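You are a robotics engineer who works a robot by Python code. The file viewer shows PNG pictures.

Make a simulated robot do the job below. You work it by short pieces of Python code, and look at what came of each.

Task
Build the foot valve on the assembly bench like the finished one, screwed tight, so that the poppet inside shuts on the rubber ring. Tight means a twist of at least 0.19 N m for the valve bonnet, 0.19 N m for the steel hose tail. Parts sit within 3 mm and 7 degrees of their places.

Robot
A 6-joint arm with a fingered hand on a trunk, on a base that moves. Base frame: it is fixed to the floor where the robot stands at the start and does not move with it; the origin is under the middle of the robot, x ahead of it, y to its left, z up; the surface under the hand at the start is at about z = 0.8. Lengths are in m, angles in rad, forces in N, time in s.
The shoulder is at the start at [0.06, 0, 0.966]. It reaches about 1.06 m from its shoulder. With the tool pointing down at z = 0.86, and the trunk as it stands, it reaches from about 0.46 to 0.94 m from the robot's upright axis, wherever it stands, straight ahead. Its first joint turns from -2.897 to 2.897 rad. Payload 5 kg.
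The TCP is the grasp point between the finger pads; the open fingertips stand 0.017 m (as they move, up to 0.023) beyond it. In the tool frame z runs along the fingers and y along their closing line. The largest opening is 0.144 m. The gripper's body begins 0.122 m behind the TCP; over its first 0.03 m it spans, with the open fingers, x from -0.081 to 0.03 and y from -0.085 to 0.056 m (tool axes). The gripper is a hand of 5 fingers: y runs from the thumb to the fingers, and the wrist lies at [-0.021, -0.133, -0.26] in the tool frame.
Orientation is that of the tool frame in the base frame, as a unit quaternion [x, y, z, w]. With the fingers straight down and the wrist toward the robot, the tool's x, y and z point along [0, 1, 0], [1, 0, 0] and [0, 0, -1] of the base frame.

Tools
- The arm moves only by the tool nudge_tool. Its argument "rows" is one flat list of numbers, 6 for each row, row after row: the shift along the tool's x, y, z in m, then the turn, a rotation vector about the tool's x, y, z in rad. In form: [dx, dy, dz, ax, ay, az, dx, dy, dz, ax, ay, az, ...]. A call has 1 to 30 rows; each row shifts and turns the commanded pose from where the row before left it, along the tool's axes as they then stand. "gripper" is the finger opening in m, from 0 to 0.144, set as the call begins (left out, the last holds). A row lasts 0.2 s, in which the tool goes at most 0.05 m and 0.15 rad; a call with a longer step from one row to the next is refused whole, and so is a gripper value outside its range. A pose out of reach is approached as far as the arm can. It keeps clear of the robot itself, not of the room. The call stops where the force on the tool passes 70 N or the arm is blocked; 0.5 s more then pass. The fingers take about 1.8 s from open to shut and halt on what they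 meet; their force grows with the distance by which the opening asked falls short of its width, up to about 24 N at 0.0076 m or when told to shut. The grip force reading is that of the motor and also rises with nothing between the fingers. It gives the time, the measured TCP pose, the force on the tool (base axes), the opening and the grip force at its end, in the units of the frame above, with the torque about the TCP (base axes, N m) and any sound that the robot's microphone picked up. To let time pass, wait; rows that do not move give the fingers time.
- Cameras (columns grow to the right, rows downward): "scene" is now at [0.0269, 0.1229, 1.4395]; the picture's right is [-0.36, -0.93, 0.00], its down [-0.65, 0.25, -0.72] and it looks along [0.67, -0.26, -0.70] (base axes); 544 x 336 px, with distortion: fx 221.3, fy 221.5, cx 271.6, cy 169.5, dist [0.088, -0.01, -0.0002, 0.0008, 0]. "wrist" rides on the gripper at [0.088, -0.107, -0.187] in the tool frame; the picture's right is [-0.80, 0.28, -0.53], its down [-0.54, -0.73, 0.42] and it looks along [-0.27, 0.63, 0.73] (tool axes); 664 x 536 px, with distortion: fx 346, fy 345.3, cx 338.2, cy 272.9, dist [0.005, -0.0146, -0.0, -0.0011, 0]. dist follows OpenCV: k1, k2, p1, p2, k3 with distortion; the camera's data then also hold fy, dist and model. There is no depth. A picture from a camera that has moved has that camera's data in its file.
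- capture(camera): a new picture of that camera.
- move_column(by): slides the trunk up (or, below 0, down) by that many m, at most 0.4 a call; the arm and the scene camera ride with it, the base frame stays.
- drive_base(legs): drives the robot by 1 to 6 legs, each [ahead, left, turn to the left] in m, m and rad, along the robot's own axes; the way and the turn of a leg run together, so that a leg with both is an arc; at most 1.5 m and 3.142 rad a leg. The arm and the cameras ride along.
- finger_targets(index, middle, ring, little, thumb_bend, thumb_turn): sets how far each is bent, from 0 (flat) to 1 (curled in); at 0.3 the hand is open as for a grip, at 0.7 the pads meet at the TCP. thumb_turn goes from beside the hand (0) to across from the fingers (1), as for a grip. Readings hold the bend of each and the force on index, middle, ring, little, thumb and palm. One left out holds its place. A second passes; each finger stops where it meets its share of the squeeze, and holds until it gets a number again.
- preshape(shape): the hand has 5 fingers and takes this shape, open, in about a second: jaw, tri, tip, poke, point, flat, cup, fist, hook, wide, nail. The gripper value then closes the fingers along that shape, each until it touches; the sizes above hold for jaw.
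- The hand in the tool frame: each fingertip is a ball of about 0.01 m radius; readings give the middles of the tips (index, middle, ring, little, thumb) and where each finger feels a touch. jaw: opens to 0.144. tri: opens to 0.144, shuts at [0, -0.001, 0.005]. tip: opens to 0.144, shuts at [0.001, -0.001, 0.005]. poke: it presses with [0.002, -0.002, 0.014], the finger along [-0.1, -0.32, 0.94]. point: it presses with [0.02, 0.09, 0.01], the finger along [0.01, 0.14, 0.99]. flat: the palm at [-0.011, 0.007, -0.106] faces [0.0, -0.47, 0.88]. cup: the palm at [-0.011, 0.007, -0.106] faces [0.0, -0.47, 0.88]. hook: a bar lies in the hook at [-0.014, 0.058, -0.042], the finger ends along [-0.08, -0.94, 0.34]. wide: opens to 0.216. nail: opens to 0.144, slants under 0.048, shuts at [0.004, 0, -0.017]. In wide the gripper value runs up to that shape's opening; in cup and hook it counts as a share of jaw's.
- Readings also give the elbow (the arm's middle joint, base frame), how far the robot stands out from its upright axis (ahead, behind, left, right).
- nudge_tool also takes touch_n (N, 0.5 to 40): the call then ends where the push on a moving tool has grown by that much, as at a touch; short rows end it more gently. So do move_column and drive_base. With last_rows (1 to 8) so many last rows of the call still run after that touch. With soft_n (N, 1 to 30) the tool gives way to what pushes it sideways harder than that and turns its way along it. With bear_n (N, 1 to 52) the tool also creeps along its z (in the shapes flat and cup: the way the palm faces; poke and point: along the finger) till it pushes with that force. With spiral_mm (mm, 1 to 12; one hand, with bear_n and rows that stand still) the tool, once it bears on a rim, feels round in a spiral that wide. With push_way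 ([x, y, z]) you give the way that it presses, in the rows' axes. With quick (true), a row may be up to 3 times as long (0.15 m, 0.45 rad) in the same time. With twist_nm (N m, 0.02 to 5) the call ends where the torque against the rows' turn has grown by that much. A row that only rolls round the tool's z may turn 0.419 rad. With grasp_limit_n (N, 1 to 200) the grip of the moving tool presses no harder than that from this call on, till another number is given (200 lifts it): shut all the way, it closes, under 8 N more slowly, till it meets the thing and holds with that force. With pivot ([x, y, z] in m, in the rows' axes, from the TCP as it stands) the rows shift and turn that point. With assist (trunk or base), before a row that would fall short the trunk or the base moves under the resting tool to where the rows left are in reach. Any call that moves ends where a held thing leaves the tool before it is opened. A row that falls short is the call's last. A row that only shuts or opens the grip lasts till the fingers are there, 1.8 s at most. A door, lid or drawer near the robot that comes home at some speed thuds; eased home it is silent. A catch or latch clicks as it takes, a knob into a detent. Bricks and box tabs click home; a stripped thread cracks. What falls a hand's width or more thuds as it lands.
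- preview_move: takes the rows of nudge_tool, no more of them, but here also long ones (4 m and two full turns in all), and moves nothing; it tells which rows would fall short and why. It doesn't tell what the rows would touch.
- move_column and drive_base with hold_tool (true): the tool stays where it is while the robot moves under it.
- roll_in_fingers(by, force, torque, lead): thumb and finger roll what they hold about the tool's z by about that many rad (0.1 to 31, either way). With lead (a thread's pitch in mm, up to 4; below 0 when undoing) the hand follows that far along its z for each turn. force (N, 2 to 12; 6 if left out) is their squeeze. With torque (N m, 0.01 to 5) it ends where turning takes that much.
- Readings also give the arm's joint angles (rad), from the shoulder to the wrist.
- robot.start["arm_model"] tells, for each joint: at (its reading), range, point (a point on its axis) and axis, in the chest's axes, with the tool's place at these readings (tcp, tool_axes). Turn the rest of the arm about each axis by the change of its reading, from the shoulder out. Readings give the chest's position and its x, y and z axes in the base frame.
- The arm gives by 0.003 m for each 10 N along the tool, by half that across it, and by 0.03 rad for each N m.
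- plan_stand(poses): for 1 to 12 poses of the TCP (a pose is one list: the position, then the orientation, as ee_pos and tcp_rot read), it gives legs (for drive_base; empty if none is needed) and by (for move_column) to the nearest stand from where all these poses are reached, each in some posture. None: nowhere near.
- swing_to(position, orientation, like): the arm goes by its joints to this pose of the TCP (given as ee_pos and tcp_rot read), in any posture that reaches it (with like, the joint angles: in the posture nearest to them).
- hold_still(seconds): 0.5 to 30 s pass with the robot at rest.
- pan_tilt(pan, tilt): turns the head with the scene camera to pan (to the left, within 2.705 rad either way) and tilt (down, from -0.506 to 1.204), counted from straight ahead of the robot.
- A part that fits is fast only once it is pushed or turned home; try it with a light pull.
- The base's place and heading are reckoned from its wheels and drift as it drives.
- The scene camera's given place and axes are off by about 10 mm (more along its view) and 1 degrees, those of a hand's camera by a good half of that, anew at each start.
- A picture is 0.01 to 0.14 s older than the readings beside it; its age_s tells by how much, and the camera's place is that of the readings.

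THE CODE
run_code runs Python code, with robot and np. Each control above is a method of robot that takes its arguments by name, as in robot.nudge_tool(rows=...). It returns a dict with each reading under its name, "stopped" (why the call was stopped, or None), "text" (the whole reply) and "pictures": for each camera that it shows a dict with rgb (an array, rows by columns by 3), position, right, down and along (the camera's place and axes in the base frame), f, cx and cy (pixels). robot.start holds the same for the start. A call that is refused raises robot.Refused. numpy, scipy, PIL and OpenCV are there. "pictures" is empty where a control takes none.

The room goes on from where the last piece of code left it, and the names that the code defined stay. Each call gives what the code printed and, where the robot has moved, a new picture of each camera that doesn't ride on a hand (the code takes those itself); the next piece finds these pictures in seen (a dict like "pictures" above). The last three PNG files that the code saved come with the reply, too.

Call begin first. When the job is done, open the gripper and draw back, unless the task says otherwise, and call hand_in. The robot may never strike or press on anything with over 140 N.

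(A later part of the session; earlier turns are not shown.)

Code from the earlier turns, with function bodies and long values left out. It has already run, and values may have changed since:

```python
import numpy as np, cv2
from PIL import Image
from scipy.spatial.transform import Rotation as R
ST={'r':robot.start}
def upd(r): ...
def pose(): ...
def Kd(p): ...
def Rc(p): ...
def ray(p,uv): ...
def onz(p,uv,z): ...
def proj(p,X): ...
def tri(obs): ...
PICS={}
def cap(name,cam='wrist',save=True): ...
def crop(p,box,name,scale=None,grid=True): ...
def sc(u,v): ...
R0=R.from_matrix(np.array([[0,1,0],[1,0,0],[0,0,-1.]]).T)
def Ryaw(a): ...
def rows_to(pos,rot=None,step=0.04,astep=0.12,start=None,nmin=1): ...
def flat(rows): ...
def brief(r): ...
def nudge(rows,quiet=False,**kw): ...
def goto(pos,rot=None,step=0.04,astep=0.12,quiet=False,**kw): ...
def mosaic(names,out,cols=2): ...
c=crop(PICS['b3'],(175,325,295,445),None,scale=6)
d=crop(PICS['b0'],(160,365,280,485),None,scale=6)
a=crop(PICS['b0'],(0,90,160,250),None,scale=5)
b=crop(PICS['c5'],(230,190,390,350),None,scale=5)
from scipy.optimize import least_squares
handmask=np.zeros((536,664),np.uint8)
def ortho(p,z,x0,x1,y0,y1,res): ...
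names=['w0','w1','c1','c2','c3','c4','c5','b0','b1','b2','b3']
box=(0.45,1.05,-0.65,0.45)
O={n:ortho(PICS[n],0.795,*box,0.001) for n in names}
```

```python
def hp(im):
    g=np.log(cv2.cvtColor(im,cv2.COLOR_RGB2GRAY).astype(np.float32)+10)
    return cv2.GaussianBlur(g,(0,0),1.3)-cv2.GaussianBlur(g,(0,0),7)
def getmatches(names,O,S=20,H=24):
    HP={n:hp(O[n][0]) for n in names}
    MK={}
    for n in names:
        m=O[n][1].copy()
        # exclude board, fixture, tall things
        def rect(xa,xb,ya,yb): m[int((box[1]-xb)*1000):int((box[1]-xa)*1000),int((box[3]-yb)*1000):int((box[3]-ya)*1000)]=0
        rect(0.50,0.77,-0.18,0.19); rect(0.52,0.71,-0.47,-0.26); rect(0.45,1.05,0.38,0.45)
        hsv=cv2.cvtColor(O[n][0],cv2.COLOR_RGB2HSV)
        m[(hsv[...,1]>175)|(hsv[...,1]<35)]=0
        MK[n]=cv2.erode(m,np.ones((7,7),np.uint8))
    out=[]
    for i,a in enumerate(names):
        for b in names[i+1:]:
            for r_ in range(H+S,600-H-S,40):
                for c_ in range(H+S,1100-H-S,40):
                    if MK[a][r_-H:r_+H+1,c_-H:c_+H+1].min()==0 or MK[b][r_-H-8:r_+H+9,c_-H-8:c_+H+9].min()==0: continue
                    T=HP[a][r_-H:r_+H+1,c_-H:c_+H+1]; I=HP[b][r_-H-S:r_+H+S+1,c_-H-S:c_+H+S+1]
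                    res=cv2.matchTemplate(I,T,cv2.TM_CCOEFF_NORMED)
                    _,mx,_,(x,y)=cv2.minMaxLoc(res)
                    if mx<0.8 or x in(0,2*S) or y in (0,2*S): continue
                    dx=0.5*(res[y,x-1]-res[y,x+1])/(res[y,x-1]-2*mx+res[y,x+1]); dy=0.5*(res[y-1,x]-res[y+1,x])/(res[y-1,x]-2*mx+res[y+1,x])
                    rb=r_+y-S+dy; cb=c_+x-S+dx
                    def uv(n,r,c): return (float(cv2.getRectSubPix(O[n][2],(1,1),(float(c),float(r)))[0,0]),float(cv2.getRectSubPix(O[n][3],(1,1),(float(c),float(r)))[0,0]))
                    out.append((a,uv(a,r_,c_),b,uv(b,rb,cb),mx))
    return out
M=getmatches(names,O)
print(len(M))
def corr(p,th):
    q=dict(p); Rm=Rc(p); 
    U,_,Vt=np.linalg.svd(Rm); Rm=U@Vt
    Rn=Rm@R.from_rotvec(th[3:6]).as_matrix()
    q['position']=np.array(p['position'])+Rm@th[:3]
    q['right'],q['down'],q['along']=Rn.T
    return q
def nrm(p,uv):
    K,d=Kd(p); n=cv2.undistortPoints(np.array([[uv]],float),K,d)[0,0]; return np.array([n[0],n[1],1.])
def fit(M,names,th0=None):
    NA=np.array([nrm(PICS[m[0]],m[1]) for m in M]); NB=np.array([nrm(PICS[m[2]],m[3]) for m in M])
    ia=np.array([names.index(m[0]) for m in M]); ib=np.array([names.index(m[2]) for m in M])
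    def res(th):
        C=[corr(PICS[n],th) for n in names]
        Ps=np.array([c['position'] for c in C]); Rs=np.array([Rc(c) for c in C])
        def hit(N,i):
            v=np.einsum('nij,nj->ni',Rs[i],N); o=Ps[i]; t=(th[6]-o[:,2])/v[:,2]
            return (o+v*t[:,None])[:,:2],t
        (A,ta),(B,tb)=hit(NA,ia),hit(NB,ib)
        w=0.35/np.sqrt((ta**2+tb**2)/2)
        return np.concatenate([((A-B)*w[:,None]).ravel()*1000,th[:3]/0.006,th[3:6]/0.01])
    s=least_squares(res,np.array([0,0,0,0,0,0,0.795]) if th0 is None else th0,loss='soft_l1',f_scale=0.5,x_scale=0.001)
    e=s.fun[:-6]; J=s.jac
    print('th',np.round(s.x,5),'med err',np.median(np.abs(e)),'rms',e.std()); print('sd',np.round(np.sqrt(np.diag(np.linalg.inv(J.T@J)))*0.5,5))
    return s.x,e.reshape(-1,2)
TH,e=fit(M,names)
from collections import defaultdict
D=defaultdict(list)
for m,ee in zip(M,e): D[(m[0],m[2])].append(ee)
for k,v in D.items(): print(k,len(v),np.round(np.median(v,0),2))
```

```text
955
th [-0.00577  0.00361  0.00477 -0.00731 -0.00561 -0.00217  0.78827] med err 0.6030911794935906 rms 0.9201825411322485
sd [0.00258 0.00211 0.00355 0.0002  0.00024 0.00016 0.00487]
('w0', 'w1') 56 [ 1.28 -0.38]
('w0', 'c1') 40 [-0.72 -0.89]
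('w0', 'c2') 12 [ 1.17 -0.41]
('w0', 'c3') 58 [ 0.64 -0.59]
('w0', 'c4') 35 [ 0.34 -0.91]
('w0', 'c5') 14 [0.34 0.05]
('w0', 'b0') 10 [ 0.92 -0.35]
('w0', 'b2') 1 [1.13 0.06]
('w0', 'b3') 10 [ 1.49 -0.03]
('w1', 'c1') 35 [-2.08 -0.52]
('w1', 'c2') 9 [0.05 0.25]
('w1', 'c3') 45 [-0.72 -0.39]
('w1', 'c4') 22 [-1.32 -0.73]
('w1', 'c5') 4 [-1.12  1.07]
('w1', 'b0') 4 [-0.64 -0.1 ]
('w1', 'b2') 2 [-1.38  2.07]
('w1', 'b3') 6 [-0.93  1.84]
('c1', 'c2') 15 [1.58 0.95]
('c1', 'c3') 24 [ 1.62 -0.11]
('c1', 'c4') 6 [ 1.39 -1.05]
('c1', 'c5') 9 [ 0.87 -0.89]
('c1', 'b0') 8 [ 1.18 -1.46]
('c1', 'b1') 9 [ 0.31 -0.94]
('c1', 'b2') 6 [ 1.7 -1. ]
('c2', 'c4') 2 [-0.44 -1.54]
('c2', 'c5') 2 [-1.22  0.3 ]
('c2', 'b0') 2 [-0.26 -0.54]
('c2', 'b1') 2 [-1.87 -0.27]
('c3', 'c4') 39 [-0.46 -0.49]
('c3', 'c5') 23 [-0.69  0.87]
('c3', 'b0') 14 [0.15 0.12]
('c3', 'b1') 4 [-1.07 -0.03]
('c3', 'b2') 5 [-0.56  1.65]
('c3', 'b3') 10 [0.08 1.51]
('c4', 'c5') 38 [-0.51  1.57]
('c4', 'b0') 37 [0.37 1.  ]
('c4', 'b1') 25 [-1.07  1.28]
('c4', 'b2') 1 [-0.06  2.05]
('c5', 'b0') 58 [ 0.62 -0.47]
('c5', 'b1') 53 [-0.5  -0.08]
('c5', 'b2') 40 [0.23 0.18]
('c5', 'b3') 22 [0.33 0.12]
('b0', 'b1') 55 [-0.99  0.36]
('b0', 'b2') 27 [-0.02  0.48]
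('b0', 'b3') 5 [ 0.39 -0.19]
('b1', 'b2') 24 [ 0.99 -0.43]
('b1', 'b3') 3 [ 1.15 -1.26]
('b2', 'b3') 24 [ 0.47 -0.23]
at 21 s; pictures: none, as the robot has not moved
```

```python
def fit2(M,names,th0,sp=0.0005,sa=0.002,zprior=None):
    NA=np.array([nrm(PICS[m[0]],m[1]) for m in M]); NB=np.array([nrm(PICS[m[2]],m[3]) for m in M])
    ia=np.array([names.index(m[0]) for m in M]); ib=np.array([names.index(m[2]) for m in M])
    def cams(th):
        out=[]
        for i,n in enumerate(names):
            c=corr(PICS[n],th); d=th[7+6*i:13+6*i]; Rd=R.from_rotvec(d[3:]).as_matrix()
            ee=PICS[n]['ee']
            c['position']=ee+d[:3]+Rd@(c['position']-ee)
            c['right'],c['down'],c['along']=(Rd@Rc(c)).T
            out.append(c)
        return out
    def res(th):
        C=cams(th)
        Ps=np.array([c['position'] for c in C]); Rs=np.array([Rc(c) for c in C])
        def hit(N,i):
            v=np.einsum('nij,nj->ni',Rs[i],N); o=Ps[i]; t=(th[6]-o[:,2])/v[:,2]
            return (o+v*t[:,None])[:,:2],t
        (A,ta),(B,tb)=hit(NA,ia),hit(NB,ib)
        w=0.35/np.sqrt((ta**2+tb**2)/2)
        e=((A-B)*w[:,None]).ravel()*1000/0.4
        e=np.sign(e)*np.sqrt(2*(np.sqrt(1+e**2)-1))
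        d=th[7:].reshape(-1,6)/np.array([sp]*3+[sa]*3)
        return np.concatenate([e,th[:3]/0.004,th[3:6]/0.008,d.ravel(),[] if zprior is None else [(th[6]-zprior)/0.0005]])
    s=least_squares(res,np.concatenate([th0[:7],np.zeros(6*len(names))]),x_scale=0.001)
    e=s.fun[:2*len(M)]*0.4; J=s.jac
    print('th',np.round(s.x[:7],5),'med err',np.median(np.abs(e)),'rms',e.std()); print('sd',np.round(np.sqrt(np.diag(np.linalg.inv(J.T@J)))[:7],5))
    print(np.round(s.x[7:].reshape(-1,6)*1000,1))
    return s.x,dict(zip(names,cams(s.x)))
X2,CAM=fit2(M,names,TH)
TH=X2[:7]
p=PICS['b3']; c=corr(p,TH)
print('cam in tool',R.from_quat(p['q']).inv().apply(c['position']-p['ee']))
tips=p['ee']+R.from_quat(p['q']).apply(np.array(ST['r']['fingertips']))
im=crop(p,(240,200,440,536),None,scale=4)
for cc,col in((p,(255,0,0)),(c,(0,255,0))):
    for t in tips:
        uv=proj(cc,t)[0]; d=(t-cc['position'])@cc['along']
        cv2.circle(im,(int((uv[0]-240+.5)*4),int((uv[1]-200+.5)*4)),int(346*0.01/d*4),col,1)
Image.fromarray(im).save('m.png')
```

```text
th [-1.8000e-03  1.6000e-04 -1.1700e-03 -7.4200e-03 -3.3900e-03 -9.5000e-04
  7.9722e-01] med err 0.12245925923668197 rms 0.21848820203311586
sd [0.00213 0.00172 0.00292 0.00083 0.00079 0.00094 0.00399]
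[[-0.9  0.5  0.4  0.6  0.7 -0.6]
 [ 1.  -0.   0.4 -1.3 -1.   0.5]
 [-0.2  0.2 -1.8 -0.8 -0.5  0.9]
 [ 0.5 -0.2 -0.1 -0.1 -1.4 -0. ]
 [-0.  -0.2  0.1 -1.4 -1.5 -0.5]
 [-0.3 -0.4  0.4 -2.4 -0.8 -1.3]
 [-0.2 -0.   0.1  0.3 -0.4  1.2]
 [-0.1 -0.1  0.1  0.8  0.3 -1. ]
 [ 0.3  0.4 -0.8  1.3  1.9  0.6]
 [-0.6  0.4  1.   1.9 -0.5  0.1]
 [ 0.6 -0.5  0.1  1.8 -1.2 -0. ]]
cam in tool [ 0.087837   -0.10989868 -0.1876977 ]
at 21 s; pictures: m.png
```

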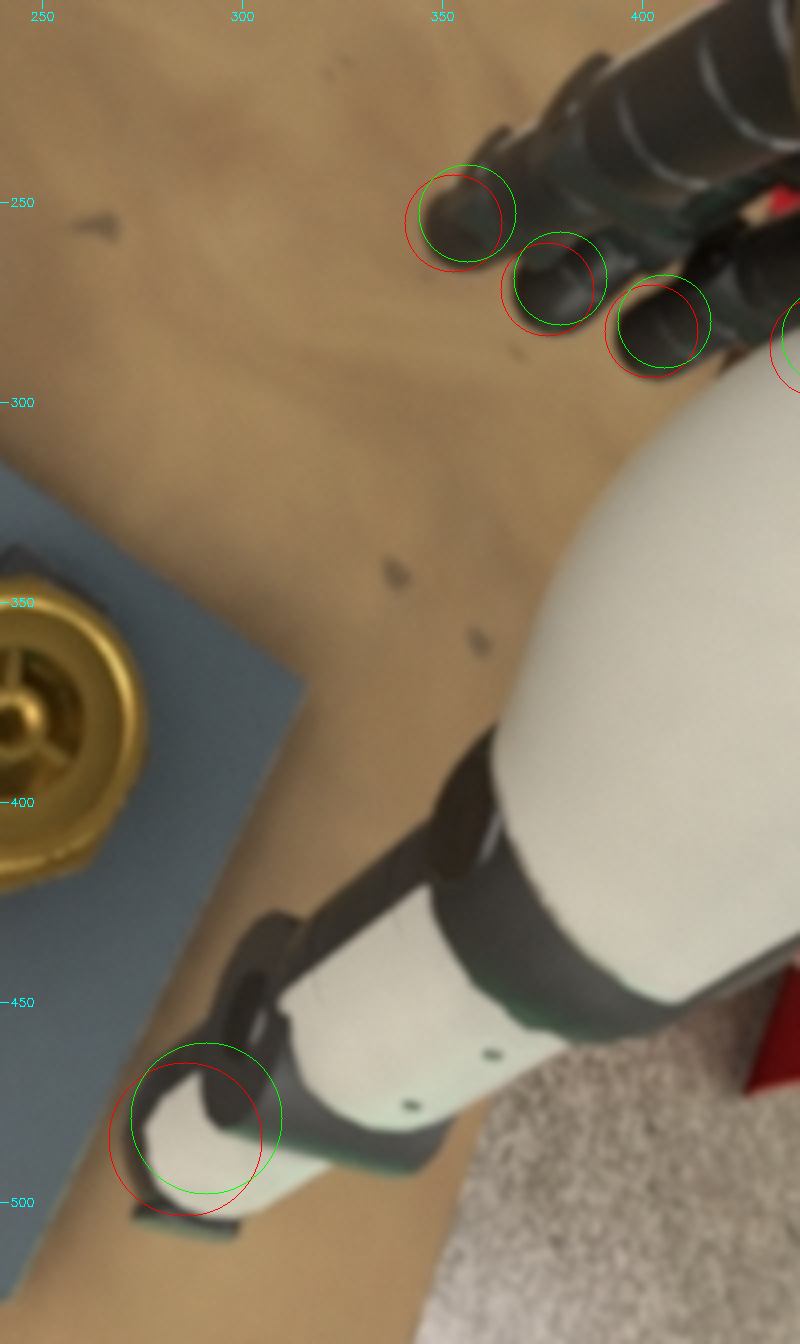

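```python
goto([0.70,-0.25,0.99],Ryaw(0.0))
r=upd(robot.preshape(shape='nail')); print(r['text'])
ims=[]
for w in (0.07,0.046,0.03,0.012):
    r=nudge([[0]*6]*2,gripper=w); print(r['fingertips'],r['bend'])
    p=cap('n%d'%(w*1000),save=False); p['tips']=np.array(r['fingertips'])
    c=corr(p,TH)
    tips=p['ee']+R.from_quat(p['q']).apply(p['tips'])
    im=crop(p,(270,260,430,420),None,scale=5)
    for t in tips:
        uv=proj(c,t)[0]; d=(t-c['position'])@c['along']
        cv2.circle(im,(int((uv[0]-270+.5)*5),int((uv[1]-260+.5)*5)),int(346*0.01/d*5),(0,255,0),1)
    ims.append(im)
mosaic(ims,'m')
Image.fromarray(p['rgb']).save('w.png')
```

```text
t 24.2 pos [0.7003, -0.25, 0.9898] q [0.707, 0.708, 0.001, -0.006] F [0.4, 0.5, 0.2] T [0.0, 0.05, 0.02] w 0.1438 gf 0.1 ff [0.0, 0.0, 0.0, 0.0, 0.1, 0.1] stop: None
clock: 25.1
ee_pos: [0.7003, -0.2501, 0.9901]
tcp_rot: [0.707, 0.707, 0.001, -0.005]
contact_force: [0.8, 0.5, 1.3]
wrist_torque: [0.01, 0.01, 0.0]
grip_width: 0.1361
gripper_force: 0.0
shape: nail
bend: [0.31, 0.92, 0.94, 0.93, 0.31, 0.97]
finger forces: [0.0, 0.0, 0.0, 0.0, 0.1, 0.0]
fingertips: [[0.0013, 0.0814, 0.0042], [-0.0135, -0.0051, -0.0653], [-0.0365, -0.0097, -0.0758], [-0.0524, -0.0127, -0.0804], [0.0006, -0.0839, 0.0031]]
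joint angles: [0.494, 0.372, 0.0, 1.367, 0.122, 1.009, -0.935]
elbow: [0.2042, -0.0787, 1.2793]
trunk travel left (down, up): [-0.375, 0.215]
robot x, y, heading: [0.0029, 0.0037, 0.003]
stands out: [0.793, 0.319, 0.319, 0.34]
chest position: [0.0022, -0.0004, 0.9661]
chest axes: [[1.0, 0.0, -0.0011], [0.0, 1.0, 0.0004], [0.0011, -0.0004, 1.0]]
head pan, tilt: [-0.37, 0.773]
t 27.4 pos [0.7005, -0.25, 0.9898] q [0.707, 0.707, 0.001, -0.005] F [1.5, -0.8, 0.1] T [-0.01, -0.02, 0.0] w 0.071 gf 0.0 ff [0.0, 0.0, 0.1, 0.0, 0.1, 0.0] stop: None
[[0.0001, 0.0446, 0.0039], [-0.0117, -0.0041, -0.067], [-0.0358, -0.0101, -0.0792], [-0.0508, -0.0114, -0.0872], [-0.0006, -0.0465, 0.0033]] [0.51, 0.93, 0.95, 0.96, 0.48, 1.0]
t 28.6 pos [0.7005, -0.25, 0.9898] q [0.707, 0.707, 0.001, -0.005] F [0.2, 0.8, -0.1] T [-0.02, 0.0, 0.01] w 0.0441 gf 0.0 ff [0.0, 0.0, 0.0, 0.1, 0.0, 0.1] stop: None
[[0.0032, 0.0339, -0.0152], [-0.0117, -0.0041, -0.067], [-0.0358, -0.0101, -0.0792], [-0.0508, -0.0114, -0.0872], [0.0018, -0.0342, -0.0178]] [0.67, 0.93, 0.95, 0.96, 0.48, 1.0]
t 30.4 pos [0.7005, -0.25, 0.9898] q [0.707, 0.707, 0.001, -0.005] F [0.1, 0.8, -0.3] T [0.02, 0.01, -0.01] w 0.0288 gf 0.0 ff [0.0, 0.0, 0.0, 0.0, 0.0, 0.0] stop: None
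[[0.0032, 0.0247, -0.0155], [-0.0117, -0.0041, -0.067], [-0.0352, -0.0094, -0.0794], [-0.0515, -0.0107, -0.0883], [0.0036, -0.0257, -0.018]] [0.71, 0.93, 0.95, 0.96, 0.48, 1.0]
t 31.9 pos [0.7005, -0.25, 0.9898] q [0.707, 0.707, 0.001, -0.005] F [0.2, -0.1, 0.1] T [0.02, -0.01, -0.02] w 0.012 gf 0.1 ff [0.0, 0.0, 0.0, 0.0, 0.1, 0.0] stop: None
[[0.005, 0.0159, -0.0159], [-0.0129, -0.006, -0.0668], [-0.0352, -0.0094, -0.0794], [-0.0501, -0.0128, -0.087], [0.0032, -0.0173, -0.0178]] [0.73, 0.93, 0.95, 0.96, 0.52, 1.0]
at 32 s; pictures: scene, m.png, w.png
```

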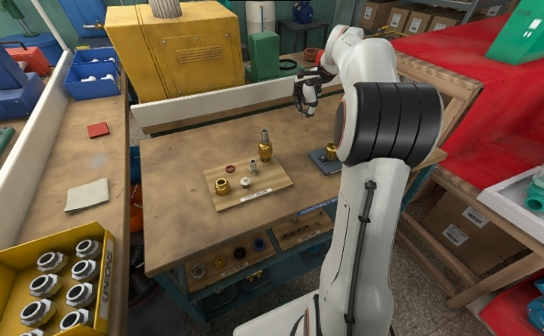

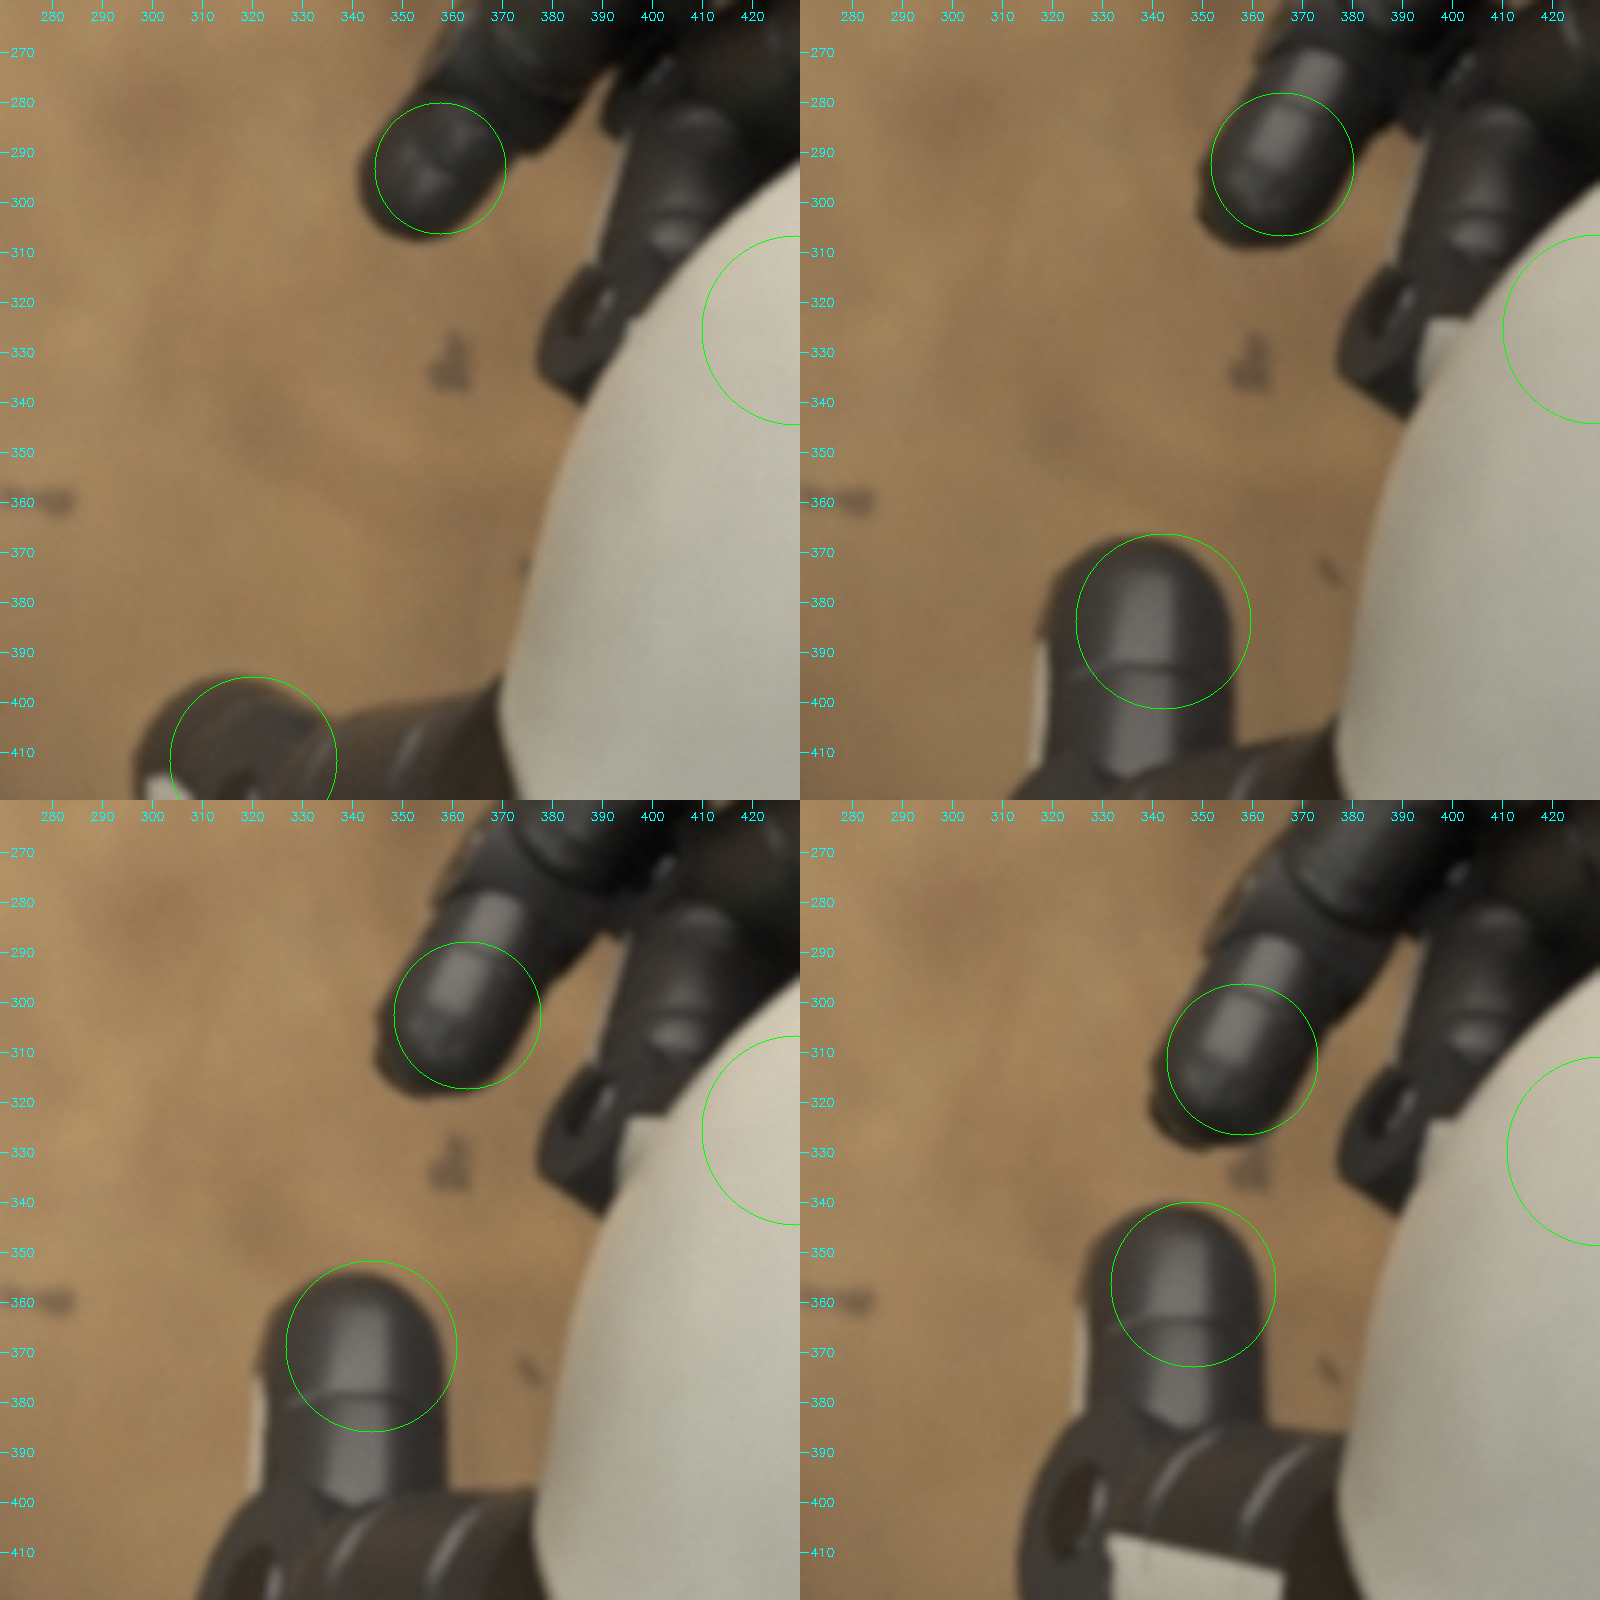

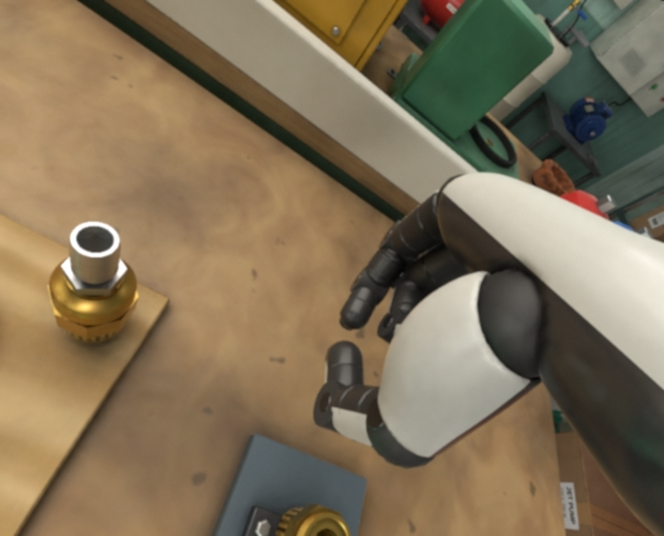

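```python
goto([0.77,-0.27,0.90],R0,gripper=0.03)
goto([0.77,-0.27,0.815],R0)
cap('t0',save=False)
r=nudge([[0,0,0.002,0,0,0]]*20,touch_n=2.0)
print(r['text'])
p=cap('t1'); p['tips']=np.array(r['fingertips'])
```

```text
t 33.0 pos [0.7693, -0.2673, 0.9012] q [0.706, 0.708, -0.002, -0.003] F [0.1, 0.9, 0.8] T [-0.05, -0.03, 0.0] w 0.029 gf 0.1 ff [0.0, 0.1, 0.0, 0.0, 0.0, 0.0] stop: None
t 34.8 pos [0.7707, -0.2705, 0.8143] q [0.706, 0.708, 0.0, 0.002] F [0.3, -0.6, -0.1] T [0.02, 0.01, 0.0] w 0.029 gf 0.0 ff [0.0, 0.1, 0.0, 0.0, 0.1, 0.1] stop: None
t 37.8 pos [0.7725, -0.2736, 0.795] q [0.706, 0.708, 0.001, 0.003] F [-0.2, -0.6, 0.9] T [0.01, -0.06, 0.0] w 0.03 gf 0.1 ff [1.3, 0.0, 0.0, 0.1, 0.1, 0.0] stop: stopped in row 13: the force on the tool changed by as much as was asked; the commanded pose now lies on the row's line, as far along as the tool got
clock: 37.8
ee_pos: [0.7725, -0.2736, 0.795]
tcp_rot: [0.706, 0.708, 0.001, 0.003]
contact_force: [-0.2, -0.6, 0.9]
wrist_torque: [0.01, -0.06, 0.0]
grip_width: 0.03
gripper_force: 0.1
shape: nail
bend: [0.71, 0.93, 0.95, 0.96, 0.48, 1.0]
finger forces: [1.3, 0.0, 0.0, 0.1, 0.1, 0.0]
fingertips: [[0.0035, 0.025, -0.0155], [-0.0121, -0.0045, -0.0669], [-0.0347, -0.0103, -0.078], [-0.051, -0.0116, -0.0872], [0.0032, -0.0261, -0.0179]]
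touch: [[0.0088, 0.0188, -0.0055], -, -, -, -]
joint angles: [0.471, 0.721, 0.0, 1.319, 0.367, 0.66, -1.023]
elbow: [0.2931, -0.1169, 1.2088]
joints allow a turn about the tool's z of: [0.175, -0.873]
trunk travel left (down, up): [-0.375, 0.215]
robot x, y, heading: [0.0029, 0.0037, 0.003]
stands out: [0.856, 0.319, 0.319, 0.362]
chest position: [0.0025, -0.0006, 0.966]
chest axes: [[1.0, 0.0, -0.0014], [0.0, 1.0, 0.0005], [0.0014, -0.0005, 1.0]]
head pan, tilt: [-0.37, 0.773]
stopped in row 13: the force on the tool changed by as much as was asked; the commanded pose now lies on the row's line, as far along as the tool got
at 38 s; pictures: scene, t1.png
```

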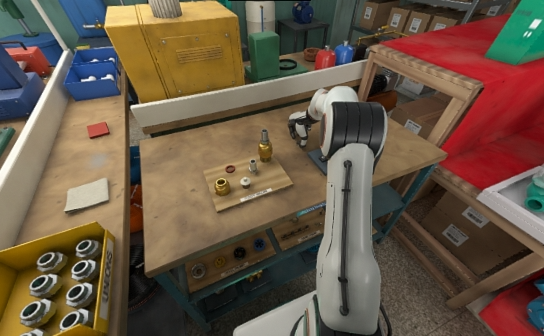

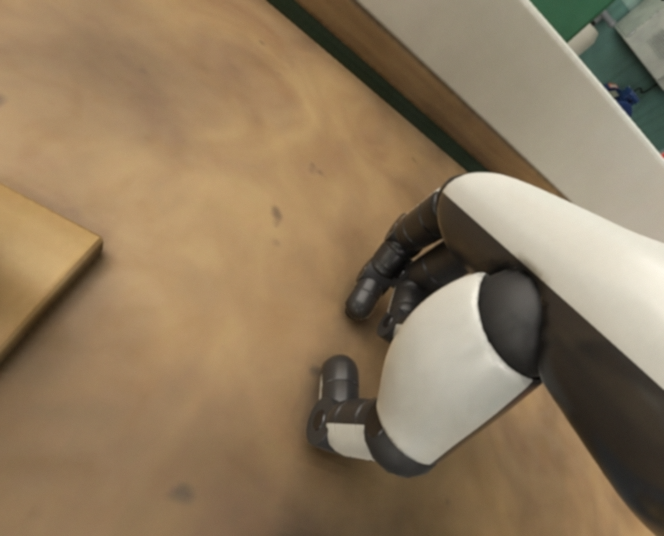

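```python
goto([0.77,-0.27,0.90],R0)
goto([0.70,-0.25,0.99],R0)
# fingertip observations (tool-frame point, pixel)
FT=[([0.0093,0.0804,0.0049],(356,255.5)),([-0.016,0.0817,0.006],(378,272)),([-0.039,0.0828,-0.0005],(404.5,282.5)),
    ([0.0001,0.0446,0.0039],(354.5,294.5)),([-0.0006,-0.0465,0.0033],(315,413)),([0.0018,-0.0342,-0.0178],(338,384.5)),([0.0036,-0.0257,-0.018],(341,370)),([0.0032,-0.0173,-0.0178],(344.5,357.5)),
    ([0.0032,0.0339,-0.0152],(364,293.5)),([0.0032,0.0247,-0.0155],(360.5,303)),([0.005,0.0159,-0.0159],(355.5,313))]
# nominal camera in tool frame
Ts=[(R.from_quat(p['q']).inv().apply(p['position']-p['ee']),R.from_quat(p['q']).inv().as_matrix()@Rc(p)) for p in [PICS[n] for n in names+['t0','t1','n70','n30']]]
print(np.round([t[0] for t in Ts],4))
camT=dict(PICS['w1']); camT['position']=np.mean([t[0] for t in Ts],0); Rm=R.from_matrix([t[1] for t in Ts]).mean().as_matrix(); camT['right'],camT['down'],camT['along']=Rm.T
names2=names+['t0','t1','n30']
for n in ['t0','t1','n30']: O[n]=ortho(PICS[n],0.797,*box,0.001)
M2=getmatches(names2,O); print(len(M2))
def fit3(M,names,th0,sp=0.0005,sa=0.002,zprior=0.8005):
    NA=np.array([nrm(PICS[m[0]],m[1]) for m in M]); NB=np.array([nrm(PICS[m[2]],m[3]) for m in M])
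    ia=np.array([names.index(m[0]) for m in M]); ib=np.array([names.index(m[2]) for m in M])
    FP=np.array([f[0] for f in FT]); FU=np.array([f[1] for f in FT])
    def cams(th):
        out=[]
        for i,n in enumerate(names):
            c=corr(PICS[n],th); d=th[7+6*i:13+6*i]; Rd=R.from_rotvec(d[3:]).as_matrix()
            ee=PICS[n]['ee']
            c['position']=ee+d[:3]+Rd@(c['position']-ee)
            c['right'],c['down'],c['along']=(Rd@Rc(c)).T
            out.append(c)
        return out
    def res(th):
        C=cams(th)
        Ps=np.array([c['position'] for c in C]); Rs=np.array([Rc(c) for c in C])
        def hit(N,i):
            v=np.einsum('nij,nj->ni',Rs[i],N); o=Ps[i]; t=(th[6]-o[:,2])/v[:,2]
            return (o+v*t[:,None])[:,:2],t
        (A,ta),(B,tb)=hit(NA,ia),hit(NB,ib)
        w=0.35/np.sqrt((ta**2+tb**2)/2)
        e=((A-B)*w[:,None]).ravel()*1000/0.5
        e=np.sign(e)*np.sqrt(2*(np.sqrt(1+e**2)-1))
        d=th[7:].reshape(-1,6)/np.array([sp]*3+[sa]*3)
        f=(proj(corr(camT,th),FP)-FU).ravel()/1.5
        return np.concatenate([e,th[:3]/0.004,th[3:6]/0.008,d.ravel(),[(th[6]-zprior)/0.0005],f])
    s=least_squares(res,np.concatenate([th0[:7],np.zeros(6*len(names))]),x_scale=0.001)
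    e=s.fun[:2*len(M)]*0.5; J=s.jac
    print('th',np.round(s.x[:7],5),'med err',np.median(np.abs(e)),'rms',e.std()); print('sd',np.round(np.sqrt(np.diag(np.linalg.inv(J.T@J)))[:7],5))
    print(np.round(s.x[7:].reshape(-1,6)*1000,1)); print(np.round(s.fun[-2*len(FT):].reshape(-1,2)*1.5,1))
    return s.x,dict(zip(names,cams(s.x)))
X3,CAM=fit3(M2,names2,TH)
TH=X3[:7]; CT=corr(camT,TH); print(CT['position'])
```

```text
t 38.8 pos [0.7693, -0.2674, 0.8979] q [0.707, 0.707, 0.0, 0.002] F [-0.1, -0.1, 0.2] T [-0.01, 0.01, 0.06] w 0.0306 gf 0.1 ff [0.1, 0.0, 0.0, 0.0, 0.0, 0.0] stop: None
t 39.8 pos [0.7008, -0.2519, 0.9943] q [0.708, 0.706, 0.002, 0.002] F [0.9, 0.8, 0.8] T [-0.01, 0.08, -0.01] w 0.0306 gf 0.1 ff [0.1, 0.1, 0.0, 0.0, 0.1, 0.0] stop: None
[[ 0.0879 -0.1074 -0.1875]
 [ 0.0865 -0.1093 -0.1872]
 [ 0.0878 -0.1074 -0.1886]
 [ 0.0888 -0.1062 -0.1869]
 [ 0.0872 -0.1079 -0.1882]
 [ 0.0881 -0.1083 -0.187 ]
 [ 0.0878 -0.109  -0.1869]
 [ 0.0881 -0.1078 -0.1864]
 [ 0.0885 -0.1089 -0.1897]
 [ 0.0858 -0.108  -0.1861]
 [ 0.0862 -0.1085 -0.1879]
 [ 0.0871 -0.1062 -0.1866]
 [ 0.0894 -0.1082 -0.1863]
 [ 0.0882 -0.1089 -0.1877]
 [ 0.0882 -0.1089 -0.1877]]
1464
th [-5.0000e-04 -7.2000e-04 -3.2200e-03 -7.1400e-03 -2.9200e-03 -8.1000e-04
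  7.9996e-01] med err 0.12504663331627217 rms 0.23416982721809174
sd [0.00028 0.00029 0.00042 0.00073 0.00072 0.00085 0.00039]
[[-0.9  0.6  0.4  0.8  0.9 -0.8]
 [ 1.   0.   0.4 -1.1 -0.8  0.3]
 [-0.2  0.2 -1.7 -0.8  0.1  0.8]
 [ 0.4 -0.  -0.1 -0.3 -1.1  0.1]
 [-0.  -0.2  0.1 -1.3 -1.2 -0.8]
 [-0.2 -0.5  0.5 -1.9 -0.7 -1.6]
 [-0.3 -0.2  0.2  1.  -0.6  1.1]
 [-0.2 -0.1  0.   1.   0.4 -1.1]
 [ 0.3  0.4 -0.8  1.5  2.2  0.5]
 [-0.7  0.4  0.9  2.  -0.6 -0.2]
 [ 0.5 -0.4  0.2  1.6 -1.2 -0.6]
 [-0.7  0.6  0.4 -0.3  0.   1.2]
 [ 0.3 -0.5  0.3 -0.9 -0.6  0.3]
 [ 1.  -0.4 -0.3 -0.9 -1.9  0.9]]
[[ 0.   0.2]
 [ 1.2 -0.2]
 [ 0.4 -0.1]
 [-0.2  0.2]
 [ 1.2 -0.3]
 [-0.2  0.8]
 [-1.2  0.3]
 [-0.4  0.5]
 [-1.7  0.5]
 [-1.2  1.2]
 [-1.3  0.1]]
[ 0.08933844 -0.10969996 -0.18979251]
at 40 s; pictures: scene
```

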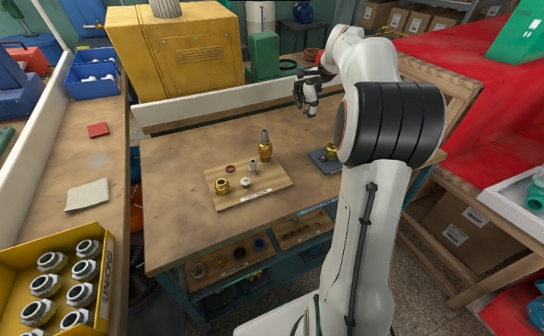

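```python
def fromee(p,ct):
    q=dict(p); Rt=R.from_quat(p['q'])
    q['position']=p['ee']+Rt.apply(ct['position'])
    q['right'],q['down'],q['along']=(Rt.as_matrix()@Rc(ct)).T
    return q
RAW=dict(PICS)
for n in names2: PICS[n]=fromee(RAW[n],camT)
X4,CAM4=fit3(M2,names2,TH,sp=0.0004,sa=0.0015)
print(corr(camT,X4[:7])['position'])
for n in names2: print(n,np.round((CAM4[n]['position']-CAM[n]['position'])*1000,1))
```

```text
th [-1.1000e-04 -4.5000e-04 -1.9400e-03 -7.5800e-03 -2.4800e-03 -3.9000e-04
  7.9947e-01] med err 0.12836531022803258 rms 0.23479305726377794
sd [0.00026 0.00026 0.00038 0.00059 0.00059 0.00069 0.00038]
[[-0.3  0.2  0.3 -2.4  1.7 -0. ]
 [-0.3 -1.5 -0.3 -3.7  0.7 -0.8]
 [-0.1  0.  -0.7  0.3  0.3 -1.4]
 [ 0.3  0.5 -0.1  1.1 -0.4  2. ]
 [ 0.  -0.4  0.5  0.4 -1.   0. ]
 [ 0.5  0.3  0.1  2.  -1.7 -2.4]
 [ 0.1  0.3 -0.1  1.4  1.8  1.4]
 [ 0.3 -0.1 -0.5 -0.1 -0.7 -0.9]
 [ 0.1  0.8  1.1  3.  -1.6  1. ]
 [-0.9 -0.6  0.4 -0.1 -0.4 -0.5]
 [ 0.  -0.   0.2  1.3 -0.7 -1.2]
 [ 0.8 -0.4  0.4 -0.9 -0.4  0.8]
 [-0.3  0.6 -0.4 -1.1  0.3  0.4]
 [-0.1  0.2 -0.2  2.  -0.1  1.2]]
[[-0.5 -0.4]
 [ 0.7 -0.6]
 [ 0.1 -0.6]
 [-0.8 -0.2]
 [ 0.3 -0. ]
 [-1.   0.9]
 [-2.   0.3]
 [-1.1  0.4]
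 [-2.2  0.1]
 [-1.8  0.9]
 [-1.9 -0.2]]
[ 0.08853865 -0.10897753 -0.18894468]
w0 [ 0.8 -0.8 -1.3]
w1 [ 1.1 -0.5 -1.4]
c1 [ 0.8 -0.8 -1. ]
c2 [ 1.5 -1.7 -0.3]
c3 [ 0.6 -0.9 -1.2]
c4 [ 0.7 -1.4 -0.4]
c5 [ 0.6 -1.4 -0.7]
b0 [ 0.7 -1.  -0.6]
b1 [ 0.7 -1.6 -1.5]
b2 [ 1.  -0.2 -0.3]
b3 [ 0.6 -0.7 -1.4]
t0 [ 0.4 -1.1 -0.3]
t1 [ 0.4 -1.4 -0.4]
n30 [ 0.7 -1.3 -0.7]
at 40 s; pictures: none, as the robot has not moved
```

```python
def avgcam(p):
    a=fromee(p,camT); q=dict(p)
    q['position']=(a['position']+np.array(p['position']))/2
    q['right'],q['down'],q['along']=R.from_matrix([Rc(a),Rc(p)]).mean().as_matrix().T
    return q
for n in names2: PICS[n]=avgcam(RAW[n])
X5,CAM=fit3(M2,names2,TH,sp=0.0004,sa=0.0012)
TH=X5[:7]; CT=corr(camT,TH); print(CT['position'])
PICS.update(RAW)
def shot(name):
    p=cap(name,save=False); p['tips']=np.array(ST['r']['fingertips'])
    CAM[name]=corr(avgcam(p),TH); return CAM[name]
def circ(c,r,n=72,Rm=None):
    a=np.linspace(0,2*np.pi,n,endpoint=False); d=np.stack([np.cos(a),np.sin(a),0*a],1)
    if Rm is not None: d=d@Rm.T
    return np.array(c)+r*d
def view(cam,X,half=50,scale=6,circles=(),pts=(),grid=True):
    uv=proj(cam,X)[0]; x0=int(np.clip(uv[0]-half,0,cam['rgb'].shape[1]-2*half)); y0=int(np.clip(uv[1]-half,0,cam['rgb'].shape[0]-2*half))
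    im=crop(cam,(x0,y0,x0+2*half,y0+2*half),None,scale=scale,grid=grid)
    cols=[(0,255,0),(0,128,255),(255,0,255),(255,255,255),(255,0,0),(0,255,255),(255,255,0)]
    for i,cc in enumerate(circles):
        P=circ(cc[:3],cc[3],48) if len(cc)==4 else cc
        for u in proj(cam,P): cv2.circle(im,(int(round((u[0]-x0+.5)*scale-.5)),int(round((u[1]-y0+.5)*scale-.5))),1,cols[i%7],-1)
    for P in pts:
        u=proj(cam,P)[0]; cv2.drawMarker(im,(int((u[0]-x0+.5)*scale),int((u[1]-y0+.5)*scale)),(255,0,0),cv2.MARKER_CROSS,12,1)
    return im
print(tri([(CAM['b1'],(193.3,410.5)),(CAM['b2'],(207,422.5)),(CAM['b3'],(242,380.5)),(CAM['b0'],(223,421.5))]))
print('ring',tri([(CAM['c1'],(282.5,322.5)),(CAM['c2'],(298,338.5)),(CAM['c3'],(185,323)),(CAM['c4'],(178.5,327)),(CAM['c5'],(169,364))]))
print('poppet',tri([(CAM['c1'],(220,391)),(CAM['c2'],(207,346)),(CAM['c3'],(156,446)),(CAM['c4'],(235,433)),(CAM['c5'],(283,420))]))
print('bonnet',tri([(CAM['c1'],(193,301)),(CAM['c2'],(233,266)),(CAM['c3'],(57,380)),(CAM['c4'],(120,441)),(CAM['c5'],(200,490))]))
print('tail',tri([(CAM['c1'],(306,400)),(CAM['c2'],(273,404)),(CAM['c3'],(253,395)),(CAM['c4'],(283,353)),(CAM['c5'],(284,333))]))
```

```text
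th [-2.9000e-04 -6.3000e-04 -2.6200e-03 -7.4600e-03 -2.7100e-03 -6.3000e-04
  7.9968e-01] med err 0.1257331118006105 rms 0.2342406474112654
sd [0.00025 0.00025 0.00038 0.00053 0.00052 0.00064 0.00038]
[[-0.6  0.4  0.4 -0.8  1.3 -0.4]
 [ 0.3 -0.8  0.1 -2.3  0.  -0.2]
 [-0.2  0.1 -1.1 -0.1  0.4 -0.1]
 [ 0.3  0.3 -0.   0.3 -0.6  1. ]
 [ 0.  -0.3  0.3 -0.4 -0.9 -0.3]
 [ 0.1 -0.1  0.3  0.1 -1.1 -1.9]
 [-0.1  0.1 -0.1  1.   0.6  1.2]
 [ 0.1 -0.1 -0.2  0.4 -0.1 -1. ]
 [ 0.1  0.6  0.2  2.1  0.3  0.6]
 [-0.8 -0.1  0.5  0.7 -0.5 -0.3]
 [ 0.3 -0.2  0.1  0.9 -0.8 -0.8]
 [ 0.1  0.1  0.3 -0.6 -0.2  0.9]
 [-0.1  0.1 -0.1 -0.9 -0.1  0.3]
 [ 0.4 -0.1 -0.2  0.5 -0.9  0.9]]
[[-0.3 -0.1]
 [ 0.9 -0.4]
 [ 0.2 -0.3]
 [-0.5  0.1]
 [ 0.8 -0.1]
 [-0.6  0.9]
 [-1.7  0.3]
 [-0.8  0.5]
 [-2.   0.4]
 [-1.5  1.1]
 [-1.6 -0.1]]
[ 0.08896385 -0.10932575 -0.18942958]
(array([ 0.59738789, -0.34438369,  0.87618959]), [array([-0.4,  0. ]), array([-0.5, -0.2]), array([ 0.2, -0.3]), array([0.2, 0.2])])
ring (array([0.69023471, 0.06310484, 0.8152182 ]), [array([-0.9, -0.3]), array([-0.3, -0.1]), array([ 0.1, -0.3]), array([ 0.4, -0.3]), array([ 0.4, -1. ])])
poppet (array([0.5805411 , 0.02909645, 0.85161298]), [array([-1.1, -0.7]), array([-0.8, -0.3]), array([ 0.5, -0.3]), array([ 0.2, -0.2]), array([ 0.1, -1.3])])
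bonnet (array([0.59348122, 0.11482644, 0.85573851]), [array([-1. , -0.2]), array([-0.1,  0.6]), array([ 0.1, -0.9]), array([ 0.1, -1.5]), array([1.2, 0.5])])
tail (array([ 0.64206897, -0.0201182 ,  0.86869232]), [array([-0.5,  0.2]), array([-0.4, -0.8]), array([ 0.6, -0.2]), array([ 0.7, -0.2]), array([-0.6, -0.1])])
at 40 s; pictures: none, as the robot has not moved
```

```python
from scipy.ndimage import map_coordinates
def edgepts(cam,c,r,search=0.0015,n=60,sign=0,chan=None,Rm=None):
    P=circ(c,r,n,Rm); d=(P-np.array(c))/r
    ts=np.linspace(-search,search,31)
    Q=(P[:,None,:]+ts[None,:,None]*d[:,None,:]).reshape(-1,3)
    uv=proj(cam,Q)
    img=cam['rgb'].astype(np.float32)
    if chan is None: chs=[img[...,k] for k in range(3)]
    else: chs=[img@np.array(chan,np.float32)]
    V=np.stack([map_coordinates(ch,[uv[:,1],uv[:,0]],order=3,mode='nearest').reshape(n,-1) for ch in chs],-1)
    from scipy.ndimage import gaussian_filter1d
    G=gaussian_filter1d(V,1.5,axis=1,order=1,mode='nearest')
    g=np.linalg.norm(G,axis=-1) if sign==0 else sign*G.sum(-1)
    k=g.argmax(1); ok=(k>1)&(k<29)&(g.max(1)>0.3*np.median(g.max(1)))
    return uv.reshape(n,-1,2)[np.arange(n),k][ok]
def rays(cam,uvs):
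    K,d=Kd(cam); n=cv2.undistortPoints(np.array(uvs,float).reshape(-1,1,2),K,d)[:,0]
    return np.c_[n,np.ones(len(n))]@Rc(cam).T
def fitcirc(cams,c,r,search=0.0015,fixz=False,fixr=False,it=3,verbose=True,**kw):
    x=np.array(list(c)+[r],float)
    for _ in range(it):
        E=[(cm,rays(cm,edgepts(cm,x[:3],x[3],search,**kw))) for cm in cams]
        def res(y):
            o=[]
            for cm,v in E:
                t=(y[2]-cm['position'][2])/v[:,2]; P=cm['position']+v*t[:,None]
                o.append((np.linalg.norm(P[:,:2]-y[:2],axis=1)-y[3])*1000)
            if fixz: o.append([(y[2]-c[2])*1e5])
            if fixr: o.append([(y[3]-r)*1e5])
            return np.concatenate(o)
        s=least_squares(res,x,loss='cauchy',f_scale=0.25,x_scale=0.001); x=s.x
    if verbose: print(np.round(x,4),'med',round(float(np.median(np.abs(s.fun))),2),len(s.fun))
    return x
Cs=[CAM[n] for n in ['c1','c2','c3','c4','c5','w1']]; Bs=[CAM[n] for n in ['b0','b1','b2','b3']]
print('ring o'); ro=fitcirc(Cs,[0.6902,0.0631,0.815],0.0165,0.003,chan=[1,-1,0],sign=-1)
print('ring i'); ri=fitcirc(Cs,[0.6902,0.0631,0.815],0.0105,0.003,chan=[1,-1,0],sign=1)
print('pop disc'); pd=fitcirc(Cs,[0.5805,0.029,0.838],0.0175,0.004,chan=[0,0,1],sign=-1)
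print('bon in'); bi=fitcirc(Cs,[0.5935,0.1148,0.8557],0.0125,0.003,chan=[1,1,0],sign=1)
print('tail in'); ti=fitcirc(Cs,[0.642,-0.020,0.8687],0.007,0.002,chan=[1,1,1],sign=1)
print('bore'); bb=fitcirc(Bs,[0.5974,-0.3444,0.876],0.0125,0.002,chan=[1,1,0],sign=1)
print('hub'); bh=fitcirc(Bs,[0.5974,-0.3444,0.876],0.006,0.0012,chan=[1,1,0],sign=-1)
mosaic([view(CAM[n],ro[:3],30,8,[ro,ri]) for n in ['c2','c3','c5']]+[view(CAM[n],pd[:3],40,6,[pd]) for n in ['c2','c3','w1']]+[view(CAM[n],bb[:3],60,4,[bb,bh,list(bb[:3])+[0.02]]) for n in ['b1','b2','b3']],'m',cols=3)
```

```text
ring o
[0.6905 0.0638 0.8177 0.0198] med 0.21 360
ring i
[0.6904 0.0636 0.8182 0.0132] med 0.2 360
pop disc
[0.5808 0.0298 0.8399 0.0193] med 0.25 360
bon in
[0.5935 0.1148 0.8573 0.0136] med 0.22 360
tail in
[ 0.6426 -0.0202  0.8693  0.0091] med 0.15 360
bore
[ 0.5974 -0.3447  0.8777  0.0133] med 0.14 236
hub
[ 0.5974 -0.3446  0.8771  0.0067] med 0.15 229
at 40 s; pictures: m.png
```

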